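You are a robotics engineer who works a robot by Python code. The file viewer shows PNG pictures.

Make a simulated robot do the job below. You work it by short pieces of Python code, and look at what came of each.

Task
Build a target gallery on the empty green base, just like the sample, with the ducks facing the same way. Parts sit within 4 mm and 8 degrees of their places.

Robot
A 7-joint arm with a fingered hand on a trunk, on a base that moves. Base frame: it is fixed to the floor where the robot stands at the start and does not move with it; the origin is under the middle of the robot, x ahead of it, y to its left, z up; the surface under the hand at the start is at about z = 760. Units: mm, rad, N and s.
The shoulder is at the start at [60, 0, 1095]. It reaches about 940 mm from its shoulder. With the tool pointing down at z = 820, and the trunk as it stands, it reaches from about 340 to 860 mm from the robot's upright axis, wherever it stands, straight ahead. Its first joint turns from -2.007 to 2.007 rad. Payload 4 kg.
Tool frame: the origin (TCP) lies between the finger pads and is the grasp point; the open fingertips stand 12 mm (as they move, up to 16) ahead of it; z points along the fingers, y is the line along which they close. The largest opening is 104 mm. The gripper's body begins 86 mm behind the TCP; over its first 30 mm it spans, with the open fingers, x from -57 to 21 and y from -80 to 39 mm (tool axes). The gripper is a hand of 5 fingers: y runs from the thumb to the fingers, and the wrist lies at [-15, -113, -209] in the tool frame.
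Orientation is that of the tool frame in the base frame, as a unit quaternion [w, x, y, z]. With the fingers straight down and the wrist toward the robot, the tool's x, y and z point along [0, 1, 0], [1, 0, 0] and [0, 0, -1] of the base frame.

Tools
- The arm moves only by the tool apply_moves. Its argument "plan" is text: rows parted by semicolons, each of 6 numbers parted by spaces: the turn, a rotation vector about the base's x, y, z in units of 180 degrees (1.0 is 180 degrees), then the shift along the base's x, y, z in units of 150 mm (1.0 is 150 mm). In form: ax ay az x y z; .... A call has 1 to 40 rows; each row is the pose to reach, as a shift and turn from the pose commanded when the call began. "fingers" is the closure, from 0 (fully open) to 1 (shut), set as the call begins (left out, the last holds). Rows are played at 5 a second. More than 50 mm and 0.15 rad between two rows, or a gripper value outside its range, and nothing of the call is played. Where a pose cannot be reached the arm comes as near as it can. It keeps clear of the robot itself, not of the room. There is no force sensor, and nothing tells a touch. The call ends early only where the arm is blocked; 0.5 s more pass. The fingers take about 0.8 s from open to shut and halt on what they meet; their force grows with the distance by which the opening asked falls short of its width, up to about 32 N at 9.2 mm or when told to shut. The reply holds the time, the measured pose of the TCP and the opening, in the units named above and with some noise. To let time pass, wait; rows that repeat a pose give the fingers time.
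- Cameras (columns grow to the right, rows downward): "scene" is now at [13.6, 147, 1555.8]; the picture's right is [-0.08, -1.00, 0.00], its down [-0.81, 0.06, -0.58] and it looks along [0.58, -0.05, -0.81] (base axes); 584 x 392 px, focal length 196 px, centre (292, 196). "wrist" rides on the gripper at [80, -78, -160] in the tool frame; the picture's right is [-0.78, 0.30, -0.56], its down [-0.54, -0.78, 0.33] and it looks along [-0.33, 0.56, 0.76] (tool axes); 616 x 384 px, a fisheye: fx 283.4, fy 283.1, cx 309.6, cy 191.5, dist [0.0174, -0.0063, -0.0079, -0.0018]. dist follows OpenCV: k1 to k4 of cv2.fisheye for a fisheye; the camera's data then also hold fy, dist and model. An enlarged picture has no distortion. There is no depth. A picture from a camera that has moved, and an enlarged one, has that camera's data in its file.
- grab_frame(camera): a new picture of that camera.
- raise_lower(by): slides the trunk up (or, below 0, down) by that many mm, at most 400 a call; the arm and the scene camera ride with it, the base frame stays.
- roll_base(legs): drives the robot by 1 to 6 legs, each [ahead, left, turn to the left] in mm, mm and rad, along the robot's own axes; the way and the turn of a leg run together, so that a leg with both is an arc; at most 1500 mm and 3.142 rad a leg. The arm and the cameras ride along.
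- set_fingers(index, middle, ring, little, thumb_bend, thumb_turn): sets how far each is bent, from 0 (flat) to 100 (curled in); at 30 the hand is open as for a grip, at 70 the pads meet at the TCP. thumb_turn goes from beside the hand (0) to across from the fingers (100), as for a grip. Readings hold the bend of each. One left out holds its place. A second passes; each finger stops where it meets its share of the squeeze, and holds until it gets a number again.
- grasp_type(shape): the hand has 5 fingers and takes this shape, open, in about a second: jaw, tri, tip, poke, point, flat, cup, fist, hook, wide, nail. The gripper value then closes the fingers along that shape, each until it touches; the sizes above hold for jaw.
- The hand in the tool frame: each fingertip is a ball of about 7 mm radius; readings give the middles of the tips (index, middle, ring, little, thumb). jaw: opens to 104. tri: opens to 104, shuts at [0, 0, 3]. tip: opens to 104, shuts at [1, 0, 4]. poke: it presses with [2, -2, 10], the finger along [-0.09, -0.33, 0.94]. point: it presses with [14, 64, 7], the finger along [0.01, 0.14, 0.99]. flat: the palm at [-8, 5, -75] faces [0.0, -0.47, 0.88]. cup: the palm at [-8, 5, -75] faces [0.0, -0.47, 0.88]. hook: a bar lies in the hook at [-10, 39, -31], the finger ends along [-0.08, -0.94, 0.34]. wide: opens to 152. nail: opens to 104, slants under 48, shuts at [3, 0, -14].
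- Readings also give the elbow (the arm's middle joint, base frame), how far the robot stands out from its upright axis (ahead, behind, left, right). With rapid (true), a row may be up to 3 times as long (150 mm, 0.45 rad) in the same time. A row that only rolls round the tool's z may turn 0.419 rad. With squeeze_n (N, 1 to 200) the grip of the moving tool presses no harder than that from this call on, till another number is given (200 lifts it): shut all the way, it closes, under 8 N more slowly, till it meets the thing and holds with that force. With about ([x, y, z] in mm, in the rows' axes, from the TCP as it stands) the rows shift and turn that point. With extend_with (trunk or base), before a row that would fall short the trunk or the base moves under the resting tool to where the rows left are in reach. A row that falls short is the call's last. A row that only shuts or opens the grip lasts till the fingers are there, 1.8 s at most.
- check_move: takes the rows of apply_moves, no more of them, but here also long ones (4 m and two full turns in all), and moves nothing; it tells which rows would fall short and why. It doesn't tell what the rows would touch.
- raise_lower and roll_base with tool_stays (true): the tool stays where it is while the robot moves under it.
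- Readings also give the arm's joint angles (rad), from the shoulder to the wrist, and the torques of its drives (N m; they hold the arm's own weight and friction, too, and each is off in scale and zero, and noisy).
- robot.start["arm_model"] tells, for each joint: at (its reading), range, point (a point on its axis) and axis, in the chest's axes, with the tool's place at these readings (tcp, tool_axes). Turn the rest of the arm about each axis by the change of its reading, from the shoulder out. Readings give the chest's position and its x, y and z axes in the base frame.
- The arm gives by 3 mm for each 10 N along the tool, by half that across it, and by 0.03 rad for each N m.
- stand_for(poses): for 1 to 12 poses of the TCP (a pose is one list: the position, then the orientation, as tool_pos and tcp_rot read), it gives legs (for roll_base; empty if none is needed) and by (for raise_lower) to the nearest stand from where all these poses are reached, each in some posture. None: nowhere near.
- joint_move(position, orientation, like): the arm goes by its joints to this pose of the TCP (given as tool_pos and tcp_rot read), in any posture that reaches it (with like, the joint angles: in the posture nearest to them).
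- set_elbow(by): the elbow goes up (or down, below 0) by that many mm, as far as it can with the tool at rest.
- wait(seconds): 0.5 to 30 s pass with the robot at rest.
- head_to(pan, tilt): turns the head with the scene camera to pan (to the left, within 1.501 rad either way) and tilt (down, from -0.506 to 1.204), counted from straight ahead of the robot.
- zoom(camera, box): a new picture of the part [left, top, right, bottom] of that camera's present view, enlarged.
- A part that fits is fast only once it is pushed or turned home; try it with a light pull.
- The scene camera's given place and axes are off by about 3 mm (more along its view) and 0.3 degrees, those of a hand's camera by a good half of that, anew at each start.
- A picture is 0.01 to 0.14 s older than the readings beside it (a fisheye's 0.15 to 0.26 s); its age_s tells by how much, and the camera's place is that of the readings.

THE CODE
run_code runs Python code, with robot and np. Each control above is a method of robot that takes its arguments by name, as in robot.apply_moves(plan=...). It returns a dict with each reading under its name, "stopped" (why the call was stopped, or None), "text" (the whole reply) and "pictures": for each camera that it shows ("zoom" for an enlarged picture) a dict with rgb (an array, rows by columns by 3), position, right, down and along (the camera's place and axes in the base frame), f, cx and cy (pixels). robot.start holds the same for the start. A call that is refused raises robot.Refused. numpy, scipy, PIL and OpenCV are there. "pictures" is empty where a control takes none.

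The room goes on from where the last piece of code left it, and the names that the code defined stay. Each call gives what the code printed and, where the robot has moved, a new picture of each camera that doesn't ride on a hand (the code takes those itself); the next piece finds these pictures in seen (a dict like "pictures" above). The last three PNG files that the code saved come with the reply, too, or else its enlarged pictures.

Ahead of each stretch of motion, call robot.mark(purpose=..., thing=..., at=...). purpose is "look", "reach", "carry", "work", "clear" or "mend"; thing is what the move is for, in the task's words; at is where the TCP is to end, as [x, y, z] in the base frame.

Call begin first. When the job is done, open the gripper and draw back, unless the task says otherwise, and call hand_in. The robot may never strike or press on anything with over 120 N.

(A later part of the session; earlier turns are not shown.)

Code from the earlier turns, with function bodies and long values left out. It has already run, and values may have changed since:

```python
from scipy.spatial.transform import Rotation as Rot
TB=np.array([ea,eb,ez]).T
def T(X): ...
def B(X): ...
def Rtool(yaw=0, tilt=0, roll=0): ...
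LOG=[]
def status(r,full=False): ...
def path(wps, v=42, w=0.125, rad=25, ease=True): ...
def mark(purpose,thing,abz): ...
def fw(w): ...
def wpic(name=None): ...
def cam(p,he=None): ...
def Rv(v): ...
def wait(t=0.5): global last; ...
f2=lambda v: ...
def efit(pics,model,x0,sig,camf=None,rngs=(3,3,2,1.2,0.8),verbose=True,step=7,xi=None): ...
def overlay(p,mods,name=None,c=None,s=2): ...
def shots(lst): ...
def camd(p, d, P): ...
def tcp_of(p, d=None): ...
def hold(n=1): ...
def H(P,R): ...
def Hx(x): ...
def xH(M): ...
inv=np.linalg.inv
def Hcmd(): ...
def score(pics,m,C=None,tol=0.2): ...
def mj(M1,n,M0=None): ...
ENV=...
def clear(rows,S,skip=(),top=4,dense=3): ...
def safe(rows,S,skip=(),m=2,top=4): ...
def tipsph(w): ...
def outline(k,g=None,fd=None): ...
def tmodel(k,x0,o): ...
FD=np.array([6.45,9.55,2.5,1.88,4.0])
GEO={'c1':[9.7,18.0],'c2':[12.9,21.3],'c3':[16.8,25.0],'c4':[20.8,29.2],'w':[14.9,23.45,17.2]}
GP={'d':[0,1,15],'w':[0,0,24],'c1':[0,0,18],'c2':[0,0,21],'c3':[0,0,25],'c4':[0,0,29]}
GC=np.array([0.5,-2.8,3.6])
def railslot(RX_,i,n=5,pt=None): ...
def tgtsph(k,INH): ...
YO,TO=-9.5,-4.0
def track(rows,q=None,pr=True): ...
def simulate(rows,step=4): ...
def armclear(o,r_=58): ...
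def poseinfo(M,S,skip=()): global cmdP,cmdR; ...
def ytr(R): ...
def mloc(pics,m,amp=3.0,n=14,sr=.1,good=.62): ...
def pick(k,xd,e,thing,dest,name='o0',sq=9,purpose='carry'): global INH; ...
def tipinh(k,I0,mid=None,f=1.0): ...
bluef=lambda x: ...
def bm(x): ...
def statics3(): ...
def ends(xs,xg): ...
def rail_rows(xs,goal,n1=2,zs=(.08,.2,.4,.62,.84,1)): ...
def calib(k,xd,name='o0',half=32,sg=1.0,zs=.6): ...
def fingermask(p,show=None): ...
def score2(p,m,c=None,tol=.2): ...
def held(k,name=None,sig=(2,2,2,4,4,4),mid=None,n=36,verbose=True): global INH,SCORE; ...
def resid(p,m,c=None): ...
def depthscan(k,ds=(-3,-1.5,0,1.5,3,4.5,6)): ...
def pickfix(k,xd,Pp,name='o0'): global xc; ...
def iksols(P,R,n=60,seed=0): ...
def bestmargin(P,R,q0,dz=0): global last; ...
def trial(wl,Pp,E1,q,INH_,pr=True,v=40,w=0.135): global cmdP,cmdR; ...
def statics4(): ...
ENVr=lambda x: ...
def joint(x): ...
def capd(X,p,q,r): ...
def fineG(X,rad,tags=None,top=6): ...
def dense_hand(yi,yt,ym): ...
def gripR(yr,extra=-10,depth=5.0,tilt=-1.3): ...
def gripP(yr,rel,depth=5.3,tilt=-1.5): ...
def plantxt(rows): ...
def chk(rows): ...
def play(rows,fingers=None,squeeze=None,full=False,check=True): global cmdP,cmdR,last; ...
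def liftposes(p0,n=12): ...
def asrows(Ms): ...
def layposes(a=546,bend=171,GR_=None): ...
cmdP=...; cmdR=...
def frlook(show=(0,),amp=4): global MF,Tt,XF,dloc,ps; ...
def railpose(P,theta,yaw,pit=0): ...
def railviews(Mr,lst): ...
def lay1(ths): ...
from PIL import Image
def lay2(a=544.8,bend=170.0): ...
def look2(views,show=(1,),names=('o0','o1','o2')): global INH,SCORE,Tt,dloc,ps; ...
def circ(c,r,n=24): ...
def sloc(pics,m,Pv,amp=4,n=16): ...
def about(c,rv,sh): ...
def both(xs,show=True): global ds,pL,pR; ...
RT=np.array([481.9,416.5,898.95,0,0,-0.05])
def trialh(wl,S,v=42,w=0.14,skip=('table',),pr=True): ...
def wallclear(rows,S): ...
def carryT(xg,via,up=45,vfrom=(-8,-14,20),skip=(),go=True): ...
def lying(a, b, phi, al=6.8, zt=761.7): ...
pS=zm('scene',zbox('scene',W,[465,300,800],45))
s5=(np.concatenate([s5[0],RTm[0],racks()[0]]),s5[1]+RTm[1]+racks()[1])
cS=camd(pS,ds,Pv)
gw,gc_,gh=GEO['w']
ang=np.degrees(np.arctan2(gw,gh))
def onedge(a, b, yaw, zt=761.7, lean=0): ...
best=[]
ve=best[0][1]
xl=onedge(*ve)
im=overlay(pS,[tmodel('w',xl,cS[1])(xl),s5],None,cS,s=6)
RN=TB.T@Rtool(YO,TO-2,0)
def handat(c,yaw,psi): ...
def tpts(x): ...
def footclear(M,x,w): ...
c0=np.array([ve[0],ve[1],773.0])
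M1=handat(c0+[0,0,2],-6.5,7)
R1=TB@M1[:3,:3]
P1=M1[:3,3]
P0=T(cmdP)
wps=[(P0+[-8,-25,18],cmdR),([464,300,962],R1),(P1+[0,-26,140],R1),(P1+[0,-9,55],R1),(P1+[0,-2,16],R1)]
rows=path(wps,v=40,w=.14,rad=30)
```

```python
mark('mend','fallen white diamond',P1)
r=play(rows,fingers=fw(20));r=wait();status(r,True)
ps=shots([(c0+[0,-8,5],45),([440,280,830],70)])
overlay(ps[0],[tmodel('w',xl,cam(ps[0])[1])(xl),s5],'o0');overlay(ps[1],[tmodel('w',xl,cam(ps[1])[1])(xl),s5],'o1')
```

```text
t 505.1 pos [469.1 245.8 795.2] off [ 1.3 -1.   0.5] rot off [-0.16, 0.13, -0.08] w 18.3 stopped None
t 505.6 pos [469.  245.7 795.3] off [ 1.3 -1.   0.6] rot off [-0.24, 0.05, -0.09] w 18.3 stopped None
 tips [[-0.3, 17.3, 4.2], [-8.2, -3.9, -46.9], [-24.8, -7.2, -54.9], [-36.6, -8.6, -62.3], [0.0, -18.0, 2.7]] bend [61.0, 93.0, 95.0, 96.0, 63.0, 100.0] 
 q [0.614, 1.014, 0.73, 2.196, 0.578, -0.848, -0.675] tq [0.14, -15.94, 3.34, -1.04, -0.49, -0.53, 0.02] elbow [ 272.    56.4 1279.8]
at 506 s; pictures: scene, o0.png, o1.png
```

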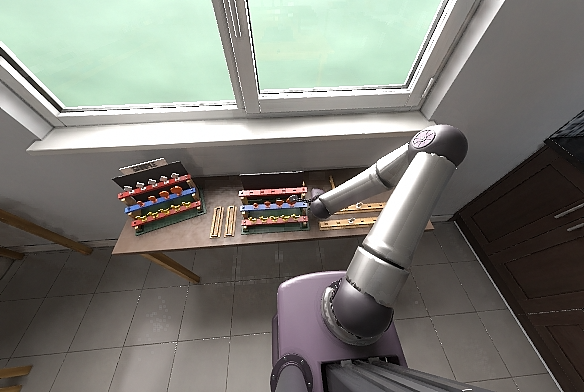

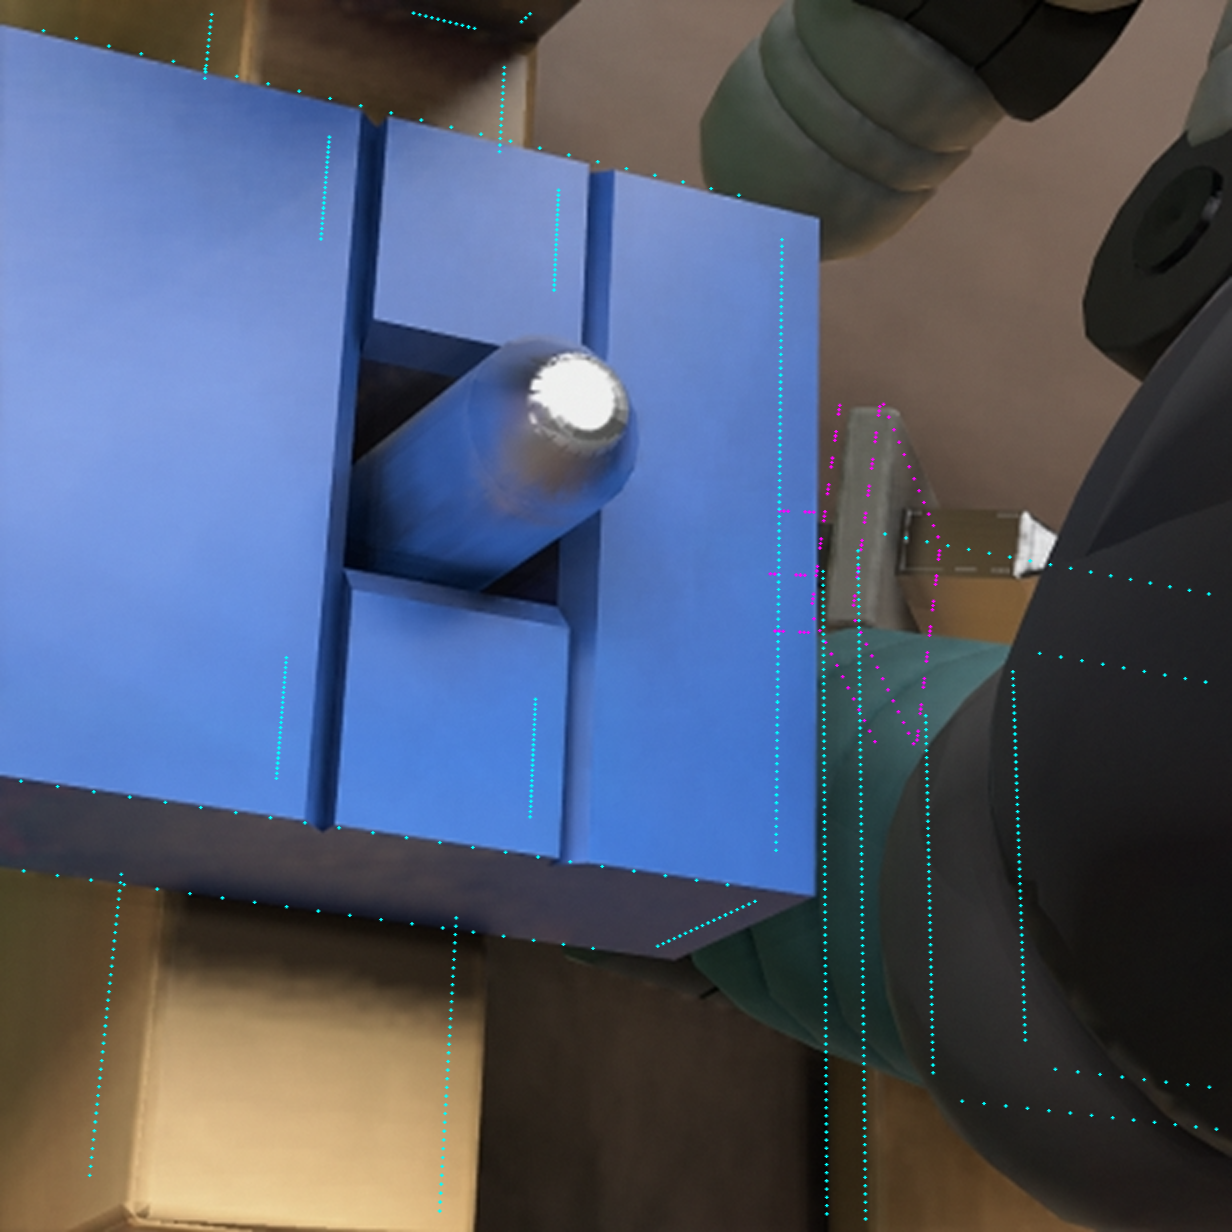

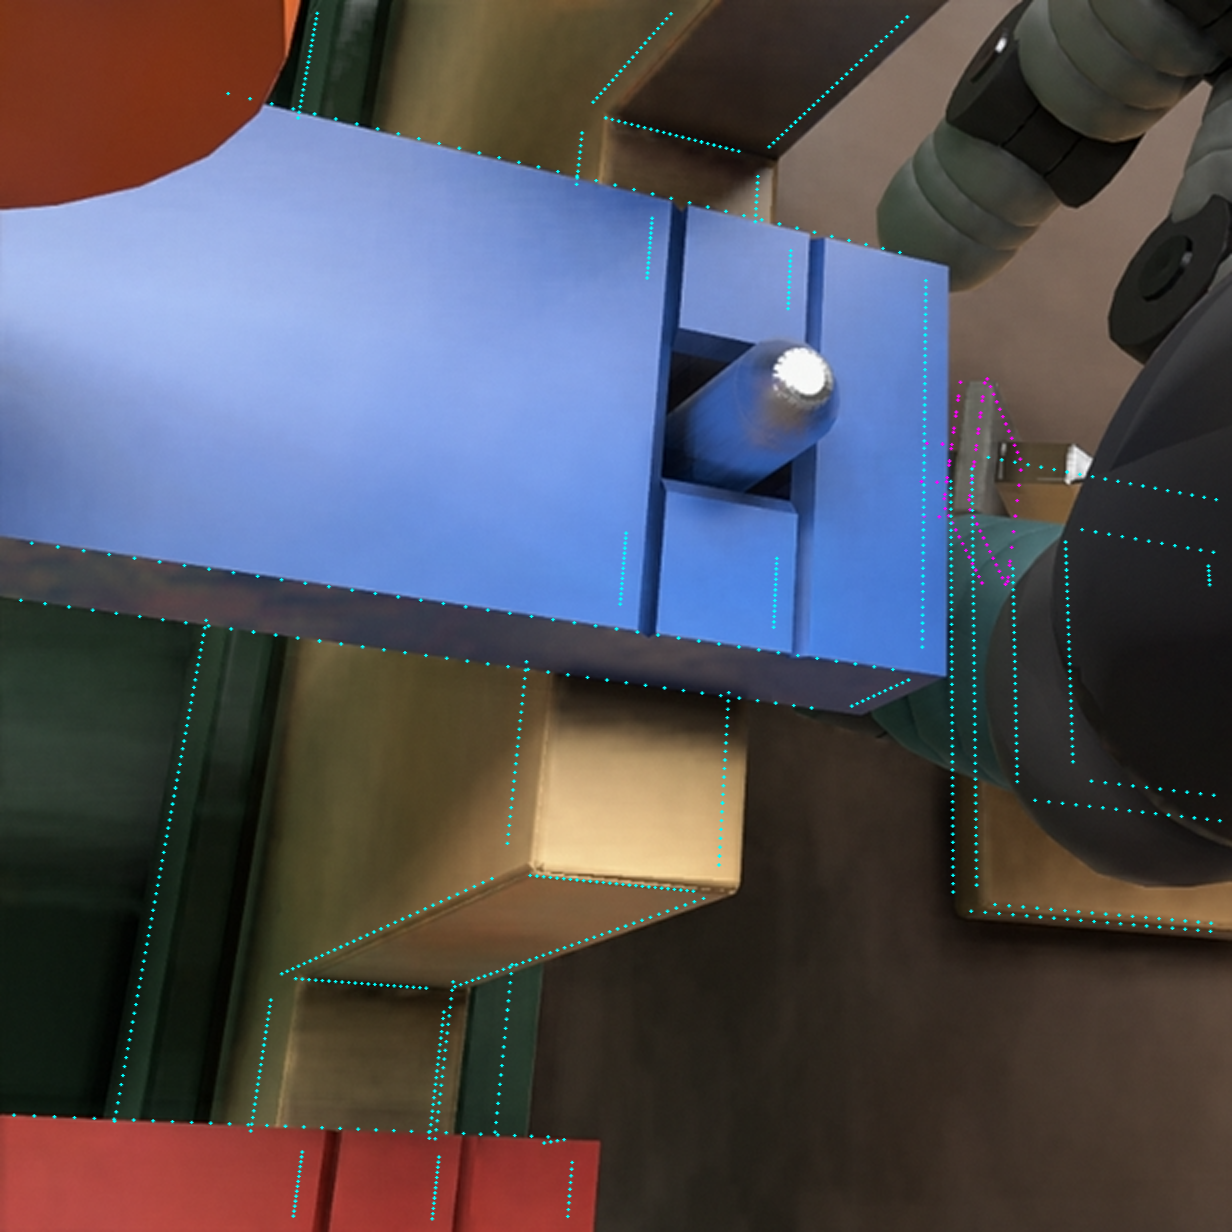

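```python
fingermask(ps[1]);dl=mloc([ps[1]],s5,amp=3,good=.45,n=8);Pt,Rt=tcp_of(ps[1],dl)
e=Pt-T(cmdP);print(f2(e))
Pc=P1-np.clip(e,-2,2)*[.7,.7,.8]
rows=mj(H(Pc,M1[:3,:3]),5)
r=play(rows);r=wait();status(r,True)
ps=shots([(c0+[0,-8,5],45),([440,280,830],70)]);fingermask(ps[1]);dl=mloc([ps[1]],s5,amp=3,good=.45,n=8);Pt,Rt=tcp_of(ps[1],dl);P,R=tcp_of(ps[1])
print('pinch centre - diamond centre',f2(Pt+Rt@GC-c0))
c=camd(ps[0],dl,P);overlay(ps[0],[tmodel('w',xl,c[1])(xl),s5],'o0',c)
```

```text
loc score 0.71 try 0 fit n,med mm: [(461, 0.07)]
 loc corr [-0.03, 1.63, 0.32, 0.17, -0.1, 0.03] true tcp [468.2 246.8 795.8] true-cmd [0.4 0.  1. ] rot [-0.14, -0.03, -0.04]
[0.4, 0.0, 1.02]
t 507.5 pos [467.3 247.8 777.9] off [-0.2 -1.  -0. ] rot off [-0.24, 0.05, -0.09] w 18.3 stopped None
t 508.0 pos [467.3 247.8 777.8] off [-0.2 -1.  -0.1] rot off [-0.24, 0.05, -0.09] w 18.3 stopped None
 tips [[-0.3, 17.3, 4.2], [-8.2, -3.9, -46.9], [-24.8, -7.2, -54.9], [-36.6, -8.6, -62.3], [0.0, -18.0, 2.7]] bend [61.0, 93.0, 95.0, 96.0, 63.0, 100.0] 
 q [0.595, 1.075, 0.705, 2.178, 0.532, -0.883, -0.654] tq [0.13, -15.69, 3.35, -0.75, -0.57, -0.57, 0.01] elbow [ 284.3   55.9 1263.5]
 loc score 0.74 try 0 fit n,med mm: [(328, 0.05)]
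 loc corr [0.51, 1.23, 1.18, 0.15, -0.0, -0.01] true tcp [467.2 249.8 777.8] true-cmd [-0.3  1.  -0.1] rot [-0.18, 0.16, -0.06]
pinch centre - diamond centre [-0.6, 1.01, 1.11]
at 508 s; pictures: scene, o0.png
```

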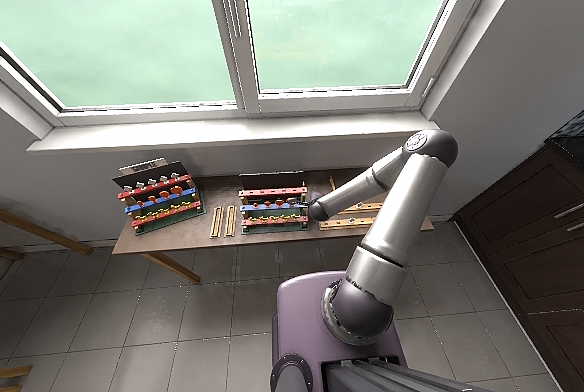

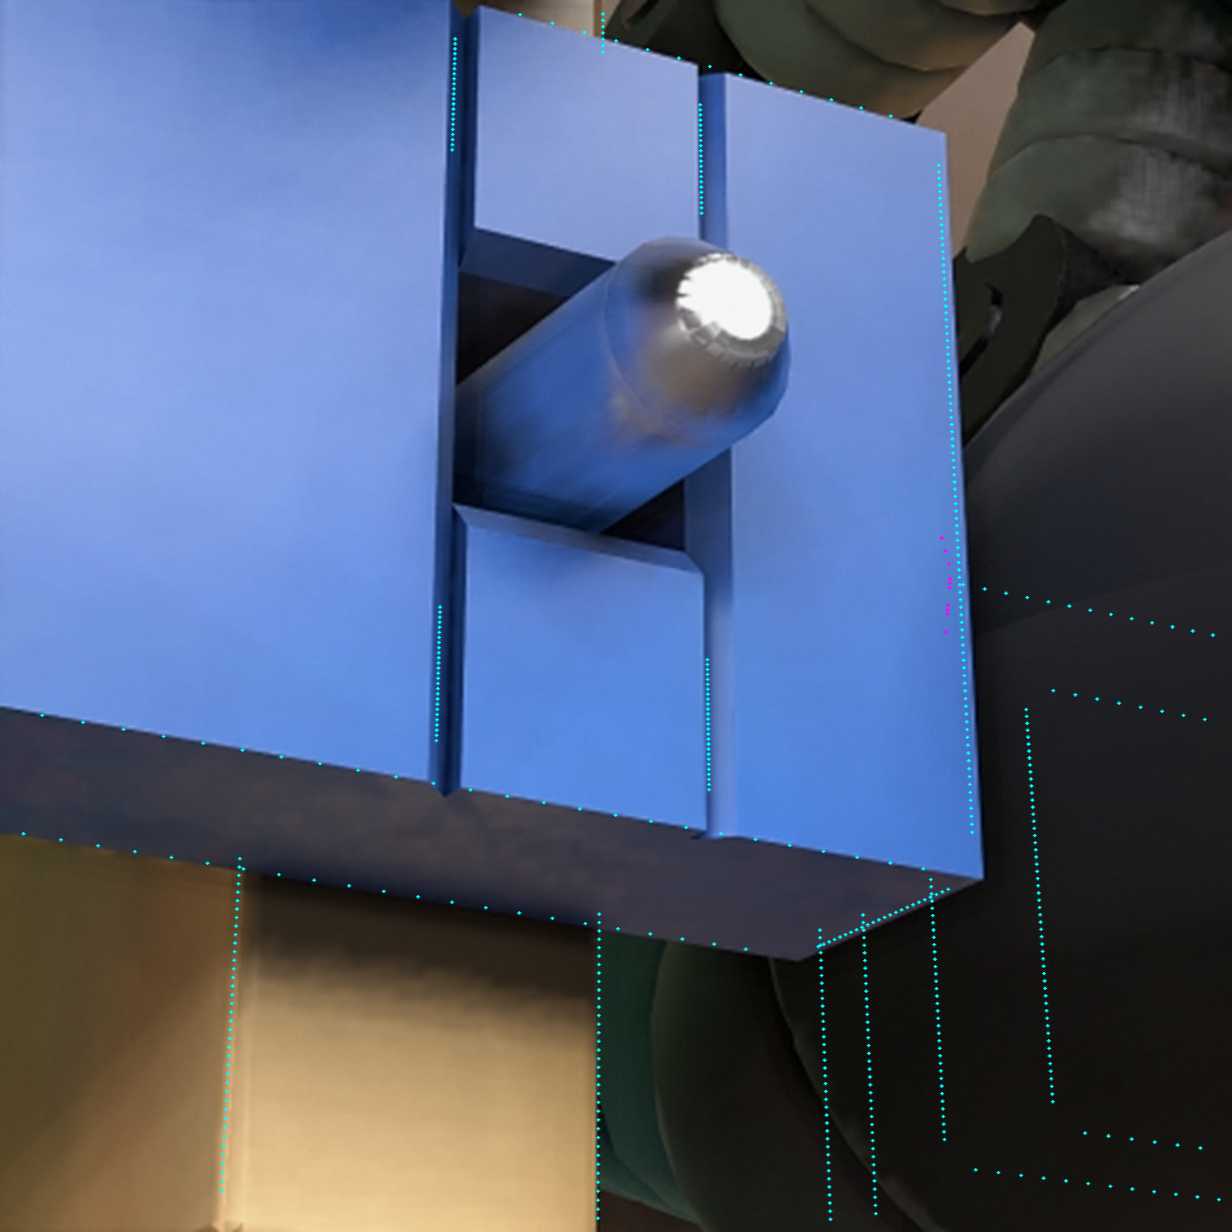

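```python
M0=Hcmd();M0[:3,3]+=[0,-0.6,0.3]
r=play(asrows([M0]*4),fingers=1,squeeze=8,full=True)
P,R=tcp_of(wpic());INH=inv(H(P+dl[:3],R))@Hx(xl)
P0=T(cmdP)
rows=path([(P0+[0,-2,14],cmdR),(P0+[3,-14,46],cmdR),(P0+[8,-34,62],cmdR)],v=14,rad=15)
clear(rows,tipsph(4),top=3)
r=play(rows,full=True)
GPw=GP['w'];GP['w']=[0,0,24]
x,p=held('w','o0',sig=(2,2,2,5,5,6))
```

```text
t 509.8 pos [465.8 249.5 778.3] off [-1.7  1.3  0.1] rot off [-0.24, 0.05, -0.09] w 0.0 stopped None
 tips [[2.1, 2.8, 4.0], [-7.9, -3.3, -54.4], [-24.6, -6.9, -62.3], [-36.1, -8.1, -67.7], [0.3, -11.3, 3.0]] bend [69.0, 98.0, 100.0, 100.0, 69.0, 100.0] 
 q [0.597, 1.073, 0.705, 2.178, 0.531, -0.881, -0.653] tq [0.02, -15.72, 3.34, -0.7, -0.58, -0.63, 0.04] elbow [ 284.3   55.9 1263.5]
 clearance [('table', (7.1, 0.0, [0, -9, 3])), ('base', (8.8, 0.0, [0, -9, 3])), ('railM', (10.3, 0.0, [0, -29, -73]))]
t 511.9 pos [475.5 213.  841.2] off [ 0.  -1.1  1. ] rot off [-0.24, 0.05, -0.09] w 0.0 stopped None
 tips [[2.1, 2.8, 4.0], [-8.0, -1.7, -59.3], [-25.7, -5.4, -64.8], [-36.8, -5.8, -70.3], [0.3, -11.3, 3.0]] bend [69.0, 100.0, 100.0, 100.0, 69.0, 100.0] 
 q [0.714, 0.838, 0.752, 2.21, 0.649, -0.672, -0.738] tq [0.36, -14.13, 2.66, -2.75, -0.59, -0.46, -0.01] elbow [ 226.7   57.  1332.7]
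 score 0.71 [80, 80, 80, 80, 80, 80] held [470.4, 197.68, 852.58, -131.83, 7.83, -6.98] chg [0.65, 1.21, 0.96, -0.86, -1.8, -2.79] tips [[5.4, -1.7, 23.3], [-8.8, -2.1, 23.3]]
at 512 s; pictures: scene, o0.png
```

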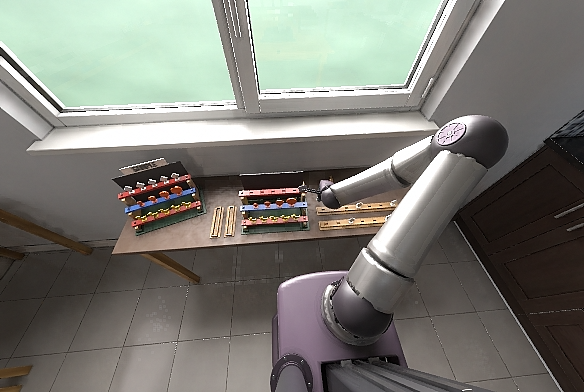

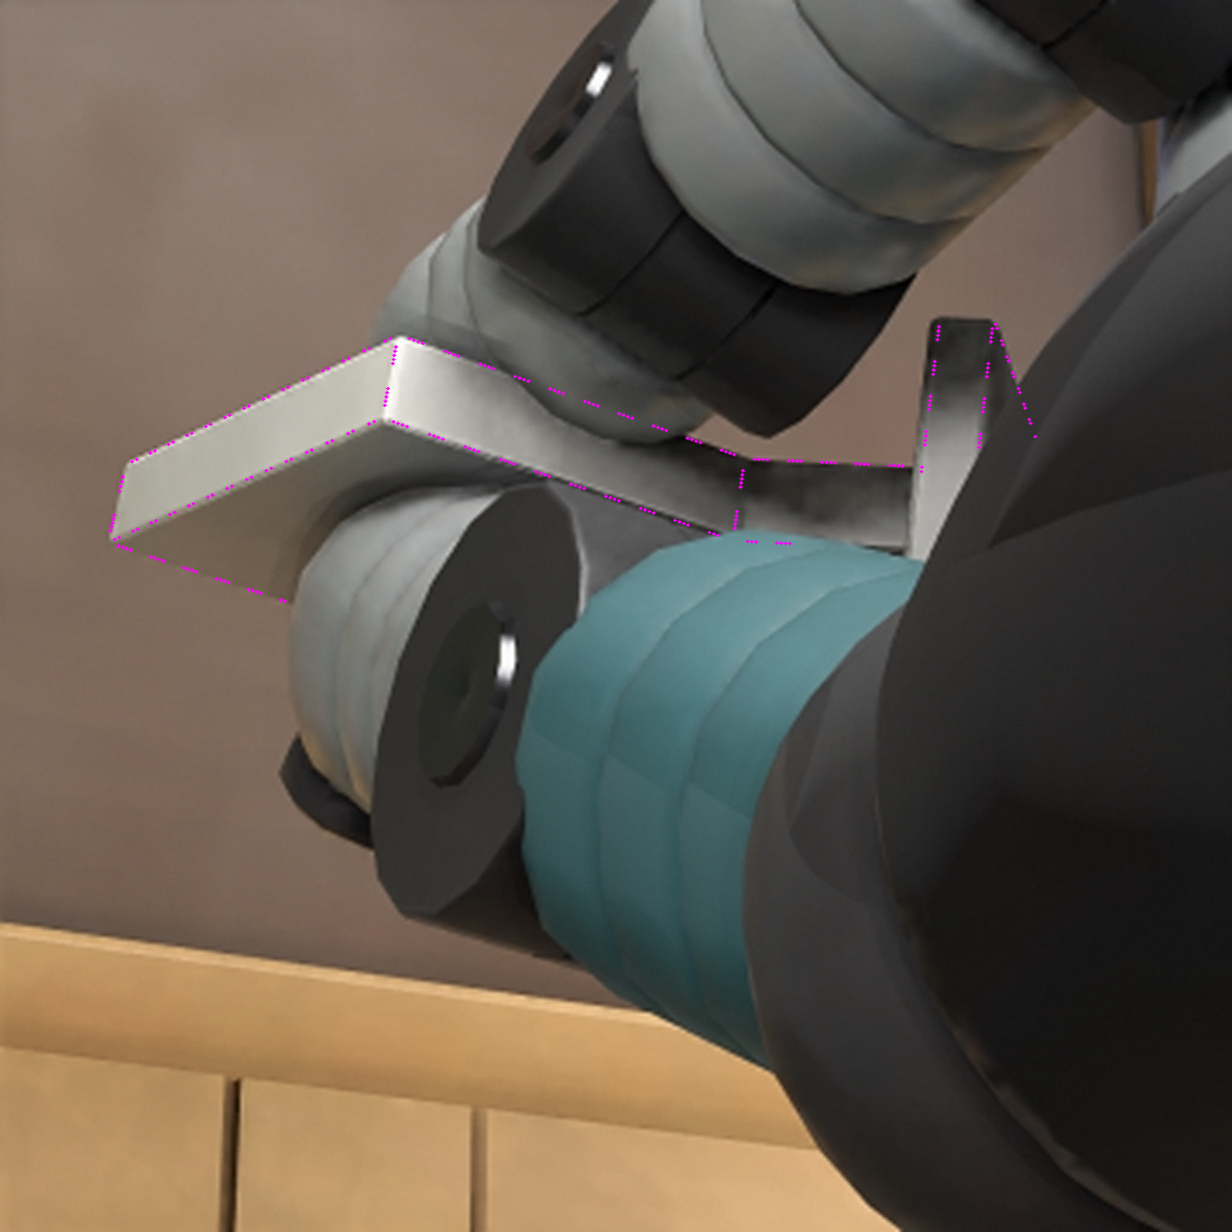

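```python
def side(a,b,ang_,dz=0,yaw=0):
    R_=Rv([0,0,yaw])@Rv([ang_,0,0]);x_=xH(H([0,0,0],R_));lo=min(np.vstack(tpts(x_))[:,2]);c=R_@[0,0,gc_]
    return xH(H([a-c[0],b-c[1],761.7-lo+dz],R_))
xg2=side(548,44,-94.5,0.3);Mh=Hx(xg2)@inv(INH);print(f2(xg2),f2(Mh[:3,3]),f2(ytr(Mh[:3,:3])),'foot low',tpts(xg2)[1][:,2].min().round(1))
poseinfo(Mh,tipsph(14))
Rg=TB@Mh[:3,:3];P0=T(cmdP)
rows=path([(Mh[:3,3]+[-8,22,52],Rg),(Mh[:3,3]+[0,0,7],Rg)],v=28,w=.11,rad=30)
safe(rows,np.vstack([tipsph(4),tgtsph('w',INH)]),top=4,m=0);armclear(simulate(rows))
mark('mend','fallen white diamond',Mh[:3,3])
r=play(rows);r=wait();status(r,True)
x,p=held('w','o0')
print('lowest',np.vstack(tpts(x))[:,2].min().round(1))
```

```text
[548.0, 20.17, 778.83, -94.5, -0.0, -0.0] [550.15, 39.67, 780.35] [-8.36, 3.52, 43.23] foot low 769.1
 clearance [('stick2', (7.4, 0.0, [-46, 23, -58])), ('table', (7.6, 0.0, [0, 14, 4])), ('rackB', (42.7, 0.0, [0, -26, -28])), ('B3', (46.9, 0.0, [0, -32, -50])), ('B6', (49.4, 0.0, [-15, -60, -140]))]
 clearance [('table', (5.9, 9.7, [-4, -2, 11])), ('stick2', (11.3, 9.7, [-46, 24, -44])), ('rackB', (40.8, 1.0, [-4, -2, 11])), ('stick1', (41.7, 4.7, [-4, -2, 11]))]
   min [0.78, 0.86, 0.76, 1.41, 0.29, -0.61, -0.81] max [1.22, 1.37, 0.84, 2.19, 0.58, 0.49, -0.72] end [1.19, 1.37, 0.79, 1.41, 0.29, 0.49, -0.81]
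   arm clearance (92, 'F5') joint margin [0.74, 1.17, 1.73, 0.46, 2.28, 1.4, 2.19]
t 515.2 pos [550.6  38.  785.3] off [ 0.4 -1.7 -2. ] rot off [-0.33, -0.03, -0.39] w 0.0 stopped None
t 515.7 pos [550.3  38.1 785.3] off [ 0.2 -1.5 -2. ] rot off [-0.26, 0.05, -0.36] w 0.0 stopped None
 tips [[2.1, 2.8, 4.0], [-8.0, -1.7, -59.3], [-25.6, -4.5, -65.5], [-36.8, -5.8, -70.3], [0.0, -10.0, 2.8]] bend [69.0, 100.0, 100.0, 100.0, 69.0, 100.0] 
 q [1.194, 1.37, 0.785, 1.41, 0.293, 0.487, -0.81] tq [-0.01, -20.46, 5.84, -2.44, 0.5, 0.29, 0.03] elbow [ 160.9  -92.5 1167.4]
 score 0.73 [72, 72, 72, 72, 72, 72] held [548.4, 18.62, 784.32, -93.62, 1.05, -0.18] chg [0.3, 0.34, -0.83, 1.07, 0.68, 0.12] tips [[5.0, -2.1, 22.9], [-8.0, -2.2, 22.4]]
lowest 767.8
at 516 s; pictures: scene, o0.png
```

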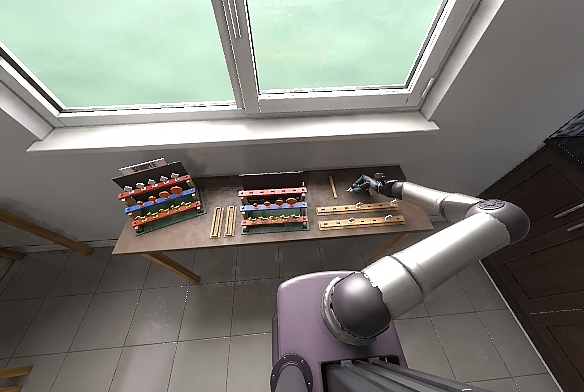

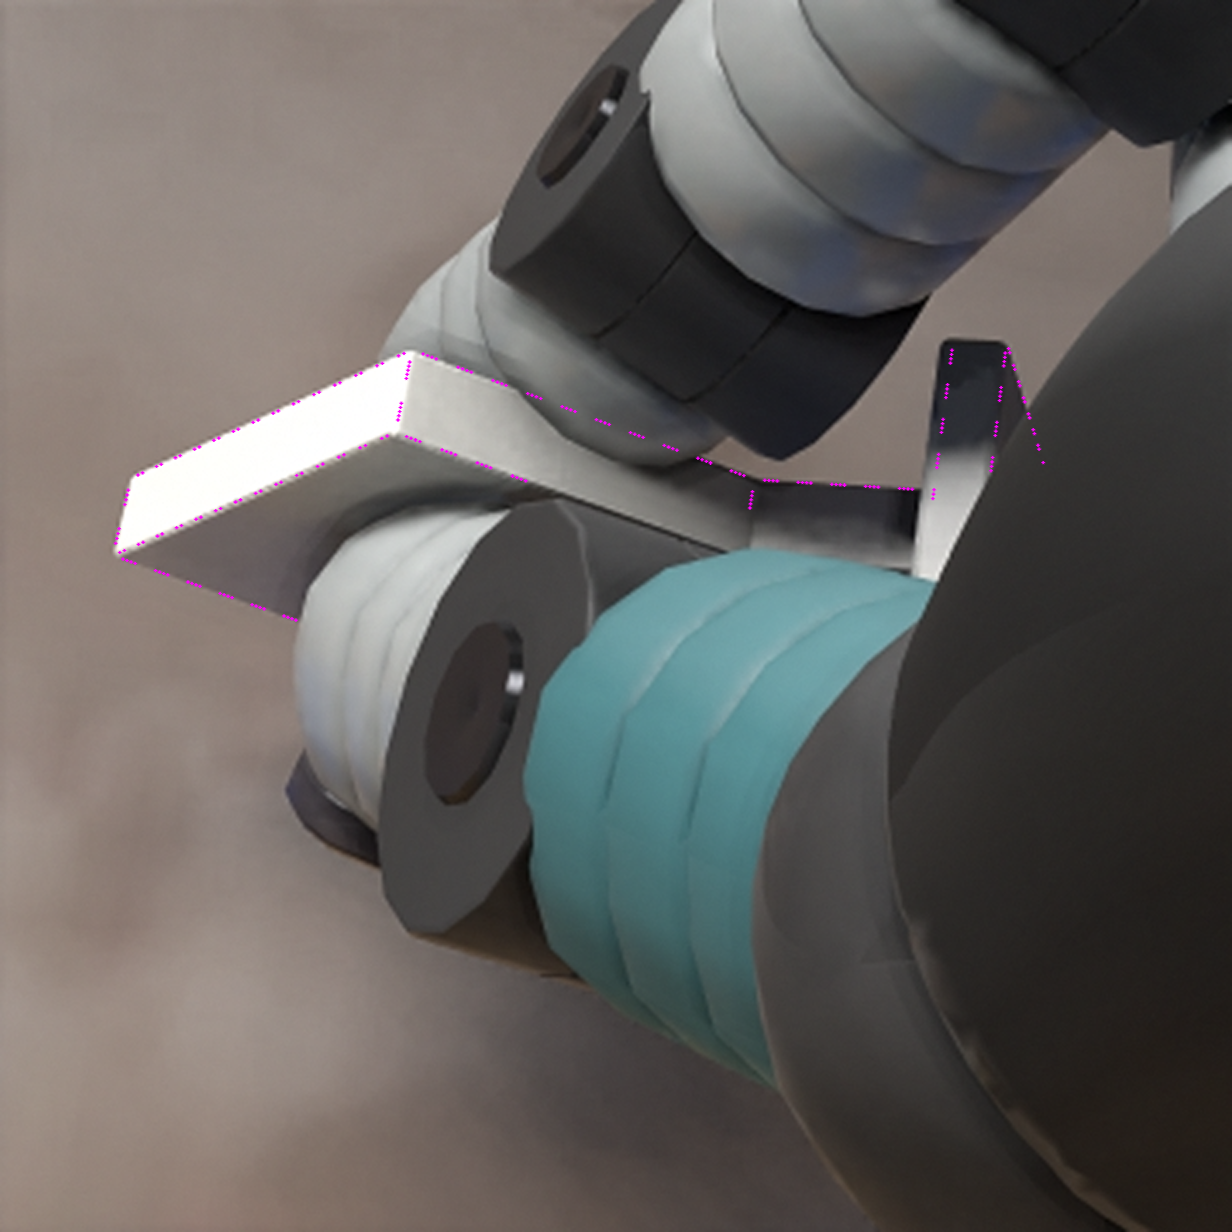

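```python
M1=Hcmd();M1[2,3]-=5.6
r=play(mj(M1,3),full=False)
r=play(hold(3),fingers=fw(18),full=True)
xs_=side(548.3,42.3,-76.6)
p=shots([((Hx(xs_)@[0,0,18,1])[:3],37)])[0];fingermask(p)
def fitside(p,g,c=None,n=14):
    c=c or cam(p);rs=np.random.RandomState(0);best=[]
    for i in range(n):
        gi=np.array(g,float)+(i>0)*rs.uniform(-1,1,4)*[2.5,4,8,1.5]
        f=lambda v:side(v[0],v[1],-76.6,v[3],v[2]);m0=tmodel('w',f(gi),c[1])
        try: v,sd=efit([p],lambda v:m0(f(v)),np.array(g,float),[4,6,10,1],lambda x,k_:c,rngs=(3,2,1.5,1,.6),xi=gi,verbose=False)
        except Exception as e: continue
        best.append((score([p],m0(f(v)),[c]),v))
    best.sort(key=lambda t:-t[0]);print([(round(float(s),2),f2(v)) for s,v in best[:3]]);v=best[0][1];return f(v),v
xs_,vs=fitside(p,[548.3,38,0,0])
overlay(p,[tmodel('w',xs_,cam(p)[1])(xs_)],'o0');
```

```text
t 516.7 pos [551.7  38.  780.9] off [ 1.5 -1.7 -0.8] rot off [-0.19, 0.13, -0.32] w 0.0 stopped None
t 518.5 pos [551.7  38.5 781.2] off [ 1.5 -1.2 -0.5] rot off [-0.19, 0.13, -0.32] w 18.6 stopped None
 tips [[-0.2, 15.6, 4.7], [-8.4, -2.3, -48.4], [-24.5, -7.1, -56.2], [-36.8, -7.3, -61.9], [0.0, -17.8, 2.8]] bend [62.0, 94.0, 96.0, 96.0, 62.0, 100.0] 
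 q [1.194, 1.382, 0.785, 1.405, 0.291, 0.483, -0.817] tq [0.13, -20.25, 5.76, -2.34, 0.47, 0.28, 0.02] elbow [ 155.4  -93.3 1162.6]
[(0.91, [546.71, 44.95, -0.76, -0.67]), (0.9, [546.7, 44.94, -0.77, -0.63]), (0.9, [546.69, 44.92, -0.77, -0.62])]
at 519 s; pictures: scene, o0.png
```

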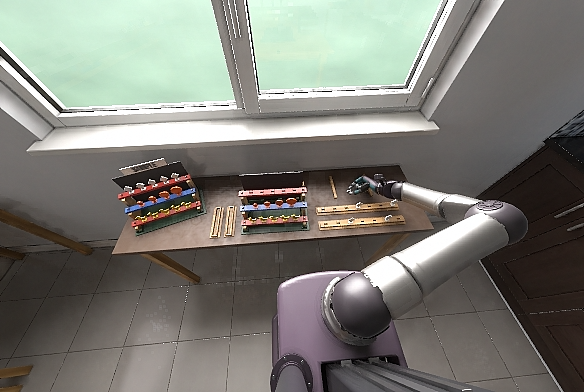

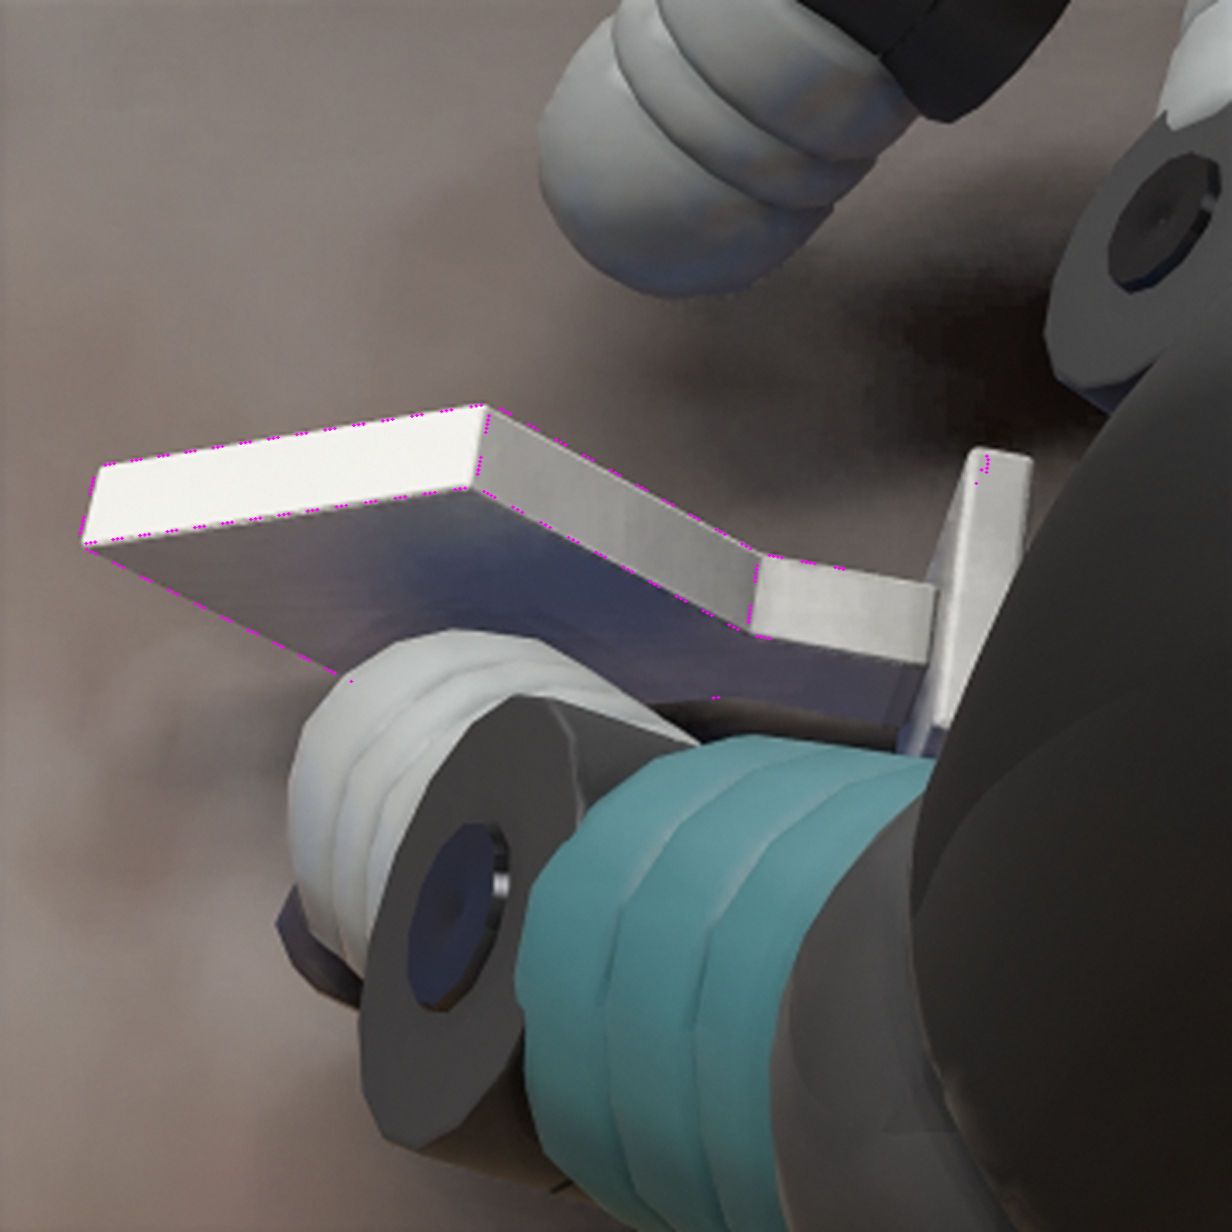

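```python
cP=(Hx(xs_)@[0,0,25.5,1])[:3]+[0,0,0.6];print(f2(cP))
Mend=handat(cP,vs[2],-45);M0=Hcmd()
rv=Rot.from_matrix(Mend[:3,:3]@M0[:3,:3].T).as_rotvec();c_0=M0[:3,3]+M0[:3,:3]@GC
n=19;wt=np.array([min(1,.35*(i+1),.3*(n-i)) for i in range(n)]);ss=np.cumsum(wt)/wt.sum();Ms=[]
for s_ in ss:
    R_=Rot.from_rotvec(rv*s_).as_matrix()@M0[:3,:3];c_=c_0+(cP-c_0)*min(1,s_*2)+[0,0,3*np.sin(np.pi*s_)];Ms.append(H(c_-R_@GC,R_))
rows=asrows(Ms)
print([footclear(M,xs_,24)[0] for M in Ms[::3]])
clear(rows,tipsph(24),top=6);o=simulate(rows);armclear(o);o=np.array(track(rows,pr=False));print(np.round(o[::3],2),np.abs(np.diff(o,axis=0)).max().round(2));chk(rows)
```

```text
[546.73, 46.51, 776.88]
[10.8, 16.3, 17.8, 18.7, 19.2, 18.8, 18.3]
 clearance [('table', (5.6, 18.7, [0, -19, 3])), ('stick2', (8.5, 0.0, [-46, 24, -44])), ('railM', (13.5, 17.3, [86, -88, -174])), ('sideR', (15.1, 18.7, [86, -88, -174])), ('sideRt', (15.1, 18.7, [86, -88, -174])), ('rackB', (18.4, 18.7, [86, -88, -174]))]
   min [0.23, 0.98, 0.16, 1.42, 0.23, -1.04, -1.16] max [1.19, 1.37, 0.78, 1.86, 0.71, 0.46, -0.82] end [0.23, 1.11, 0.16, 1.83, 0.71, -1.04, -1.16]
   arm clearance (67, 'railT') joint margin [0.77, 1.3, 1.78, 0.79, 2.16, 0.97, 1.84]
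[[ 1.2  1.4  0.8  1.4  0.3  0.5 -0.8]
 [ 1.1  1.2  0.7  1.6  0.2  0.2 -0.8]
 [ 1.   1.1  0.6  1.7  0.2 -0.1 -0.8]
 [ 0.8  1.   0.5  1.8  0.3 -0.3 -0.9]
 [ 0.5  1.   0.3  1.9  0.5 -0.6 -1. ]
 [ 0.3  1.   0.2  1.9  0.6 -0.9 -1.1]
 [ 0.2  1.1  0.2  1.8  0.7 -1.  -1.2]] 0.09
19 rows: every row is in reach
at 519 s; pictures: scene
```

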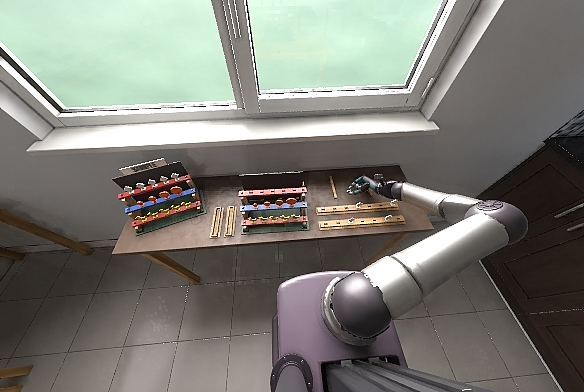

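```python
mark('mend','fallen white diamond',Mend[:3,3])
r=play(rows,fingers=fw(24));r=wait();status(r,True)
p=shots([((Hx(xs_)@[0,0,18,1])[:3],37)])[0];fingermask(p)
xs3,vs3=fitside(p,vs*[1,1,1,0])
overlay(p,[tmodel('w',xs3,cam(p)[1])(xs3)],'o0');P,R=tcp_of(p)
print('pinch in target',f2((inv(Hx(xs3))@np.r_[P+R@GC,1])[:3]),'world err',f2(P+R@GC-(Hx(xs3)@[0,0,25.5,1])[:3]))
```

```text
t 523.2 pos [548.3  48.  780.4] off [-0.7 -0.5  0.2] rot off [0.16, -0.11, 0.04] w 22.5 stopped None
t 523.7 pos [549.   48.  779.2] off [-0.1 -0.5 -1. ] rot off [0.16, -0.11, 0.04] w 22.5 stopped None
 tips [[-0.1, 19.7, 3.7], [-9.1, -3.0, -47.3], [-24.5, -7.1, -56.2], [-36.3, -7.4, -61.4], [-0.2, -19.3, 2.6]] bend [60.0, 93.0, 95.0, 96.0, 61.0, 100.0] 
 q [0.23, 1.101, 0.159, 1.838, 0.695, -1.035, -1.15] tq [0.12, -19.41, 0.0, -2.36, -0.26, -1.1, 0.07] elbow [ 333.1  157.6 1250.1]
[(0.75, [546.78, 48.21, -0.41, -2.26]), (0.75, [546.79, 48.2, -0.4, -2.26]), (0.75, [546.61, 48.57, -0.61, -2.09])]
pinch in target [-0.42, -1.49, 20.98] world err [-0.46, -4.74, 0.4]
at 524 s; pictures: scene, o0.png
```

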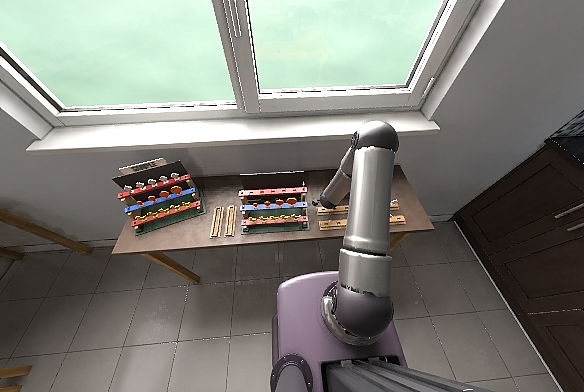

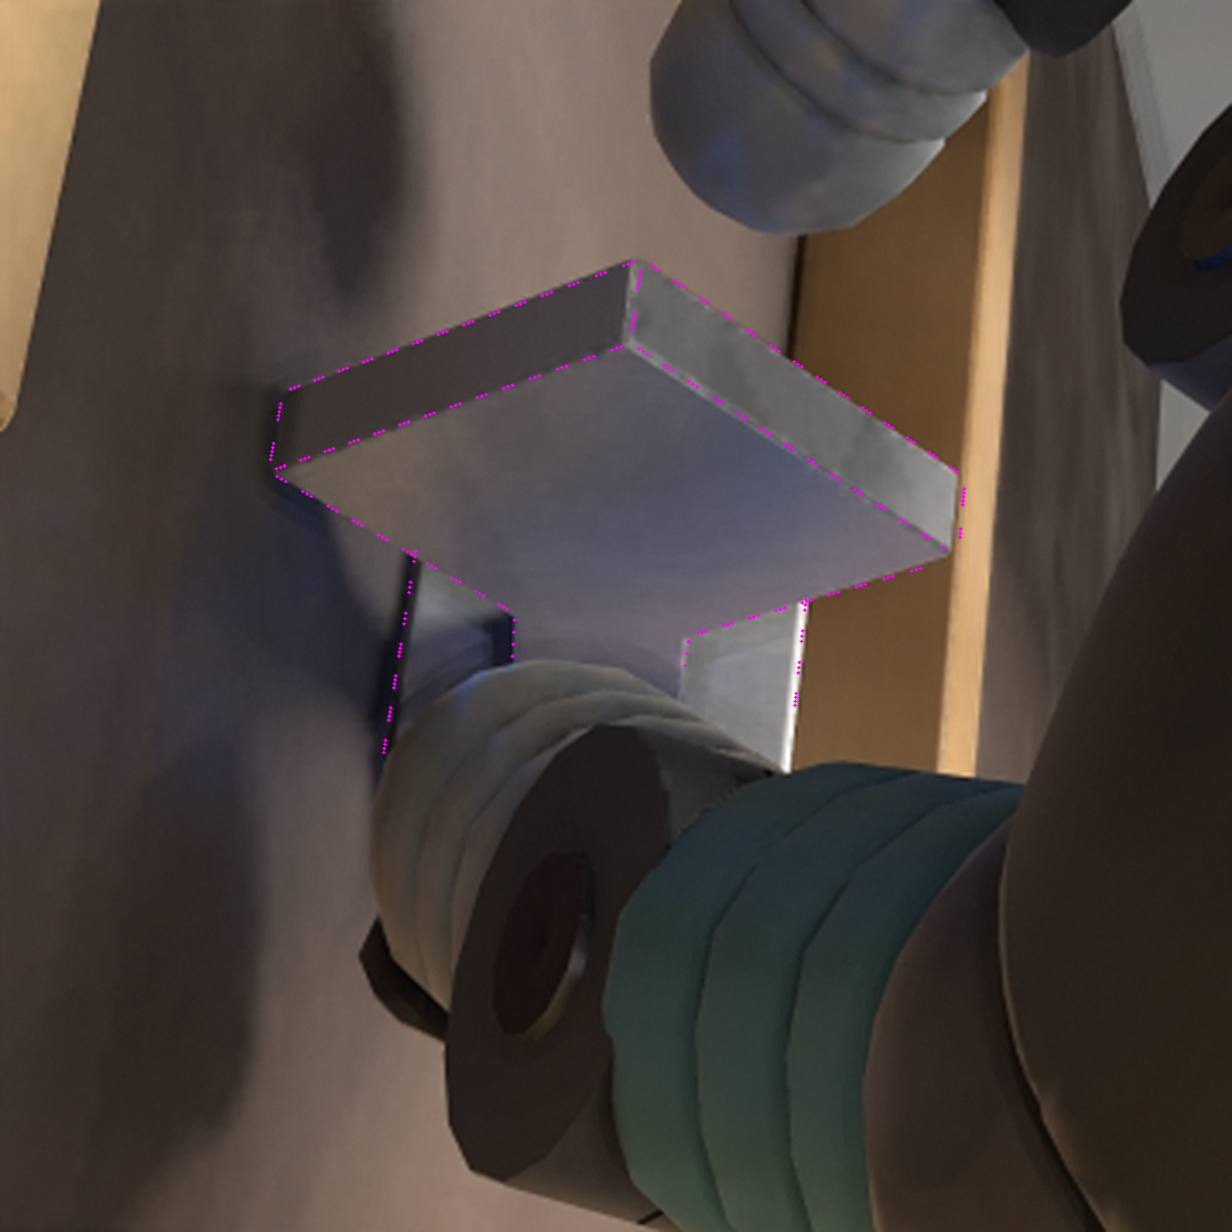

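```python
M0=Hcmd();M0[:3,3]+=[0.4,2.4,0.3]
r=play(asrows([M0]*5),fingers=1,squeeze=8,full=True)
P,R=tcp_of(wpic());xm=(xs3+xs_)/2;INH=inv(H(P,R))@H(P+R@GC-Rv(xm[3:])@[0,0,24.5],Rv(xm[3:]))
P0=T(cmdP)
r=play([(B(P0+[0,-.1*z,z]),cmdR) for z in (1.5,5,11,18,23,25)],full=True)
x,p=held('w','o0',sig=(2,2,2,5,5,6))
```

```text
t 525.3 pos [548.8  49.2 780.6] off [-0.7 -1.7  0.1] rot off [0.26, -0.24, -0.07] w 0.0 stopped None
 tips [[1.4, 4.0, 4.2], [-8.6, -2.9, -49.3], [-25.6, -7.1, -58.3], [-36.2, -8.4, -65.6], [-0.1, -10.3, 2.9]] bend [70.0, 95.0, 97.0, 98.0, 69.0, 100.0] 
 q [0.227, 1.1, 0.161, 1.838, 0.702, -1.037, -1.154] tq [0.2, -19.2, 0.06, -2.55, -0.32, -1.17, 0.08] elbow [ 332.2  157.5 1255.3]
t 526.9 pos [550.   47.1 806.5] off [ 0.6 -1.3  1. ] rot off [0.26, -0.24, -0.07] w 0.0 stopped None
 tips [[2.8, 3.6, 3.8], [-8.6, -2.2, -59.0], [-25.3, -4.7, -64.5], [-37.1, -4.9, -70.9], [0.1, -11.2, 2.9]] bend [69.0, 100.0, 100.0, 100.0, 68.0, 100.0] 
 q [0.229, 1.025, 0.159, 1.873, 0.724, -1.004, -1.18] tq [0.13, -19.64, -0.21, -3.03, -0.23, -1.06, 0.04] elbow [ 320.7  160.4 1273.9]
 score 0.81 [82, 82, 82, 82, 82, 81] held [546.81, 23.48, 795.22, -77.75, -1.09, -0.23] chg [0.44, 1.45, -1.45, -1.07, -1.57, 0.16] tips [[6.8, -1.4, 24.3], [-8.3, -1.3, 24.0]]
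at 527 s; pictures: scene, o0.png
```

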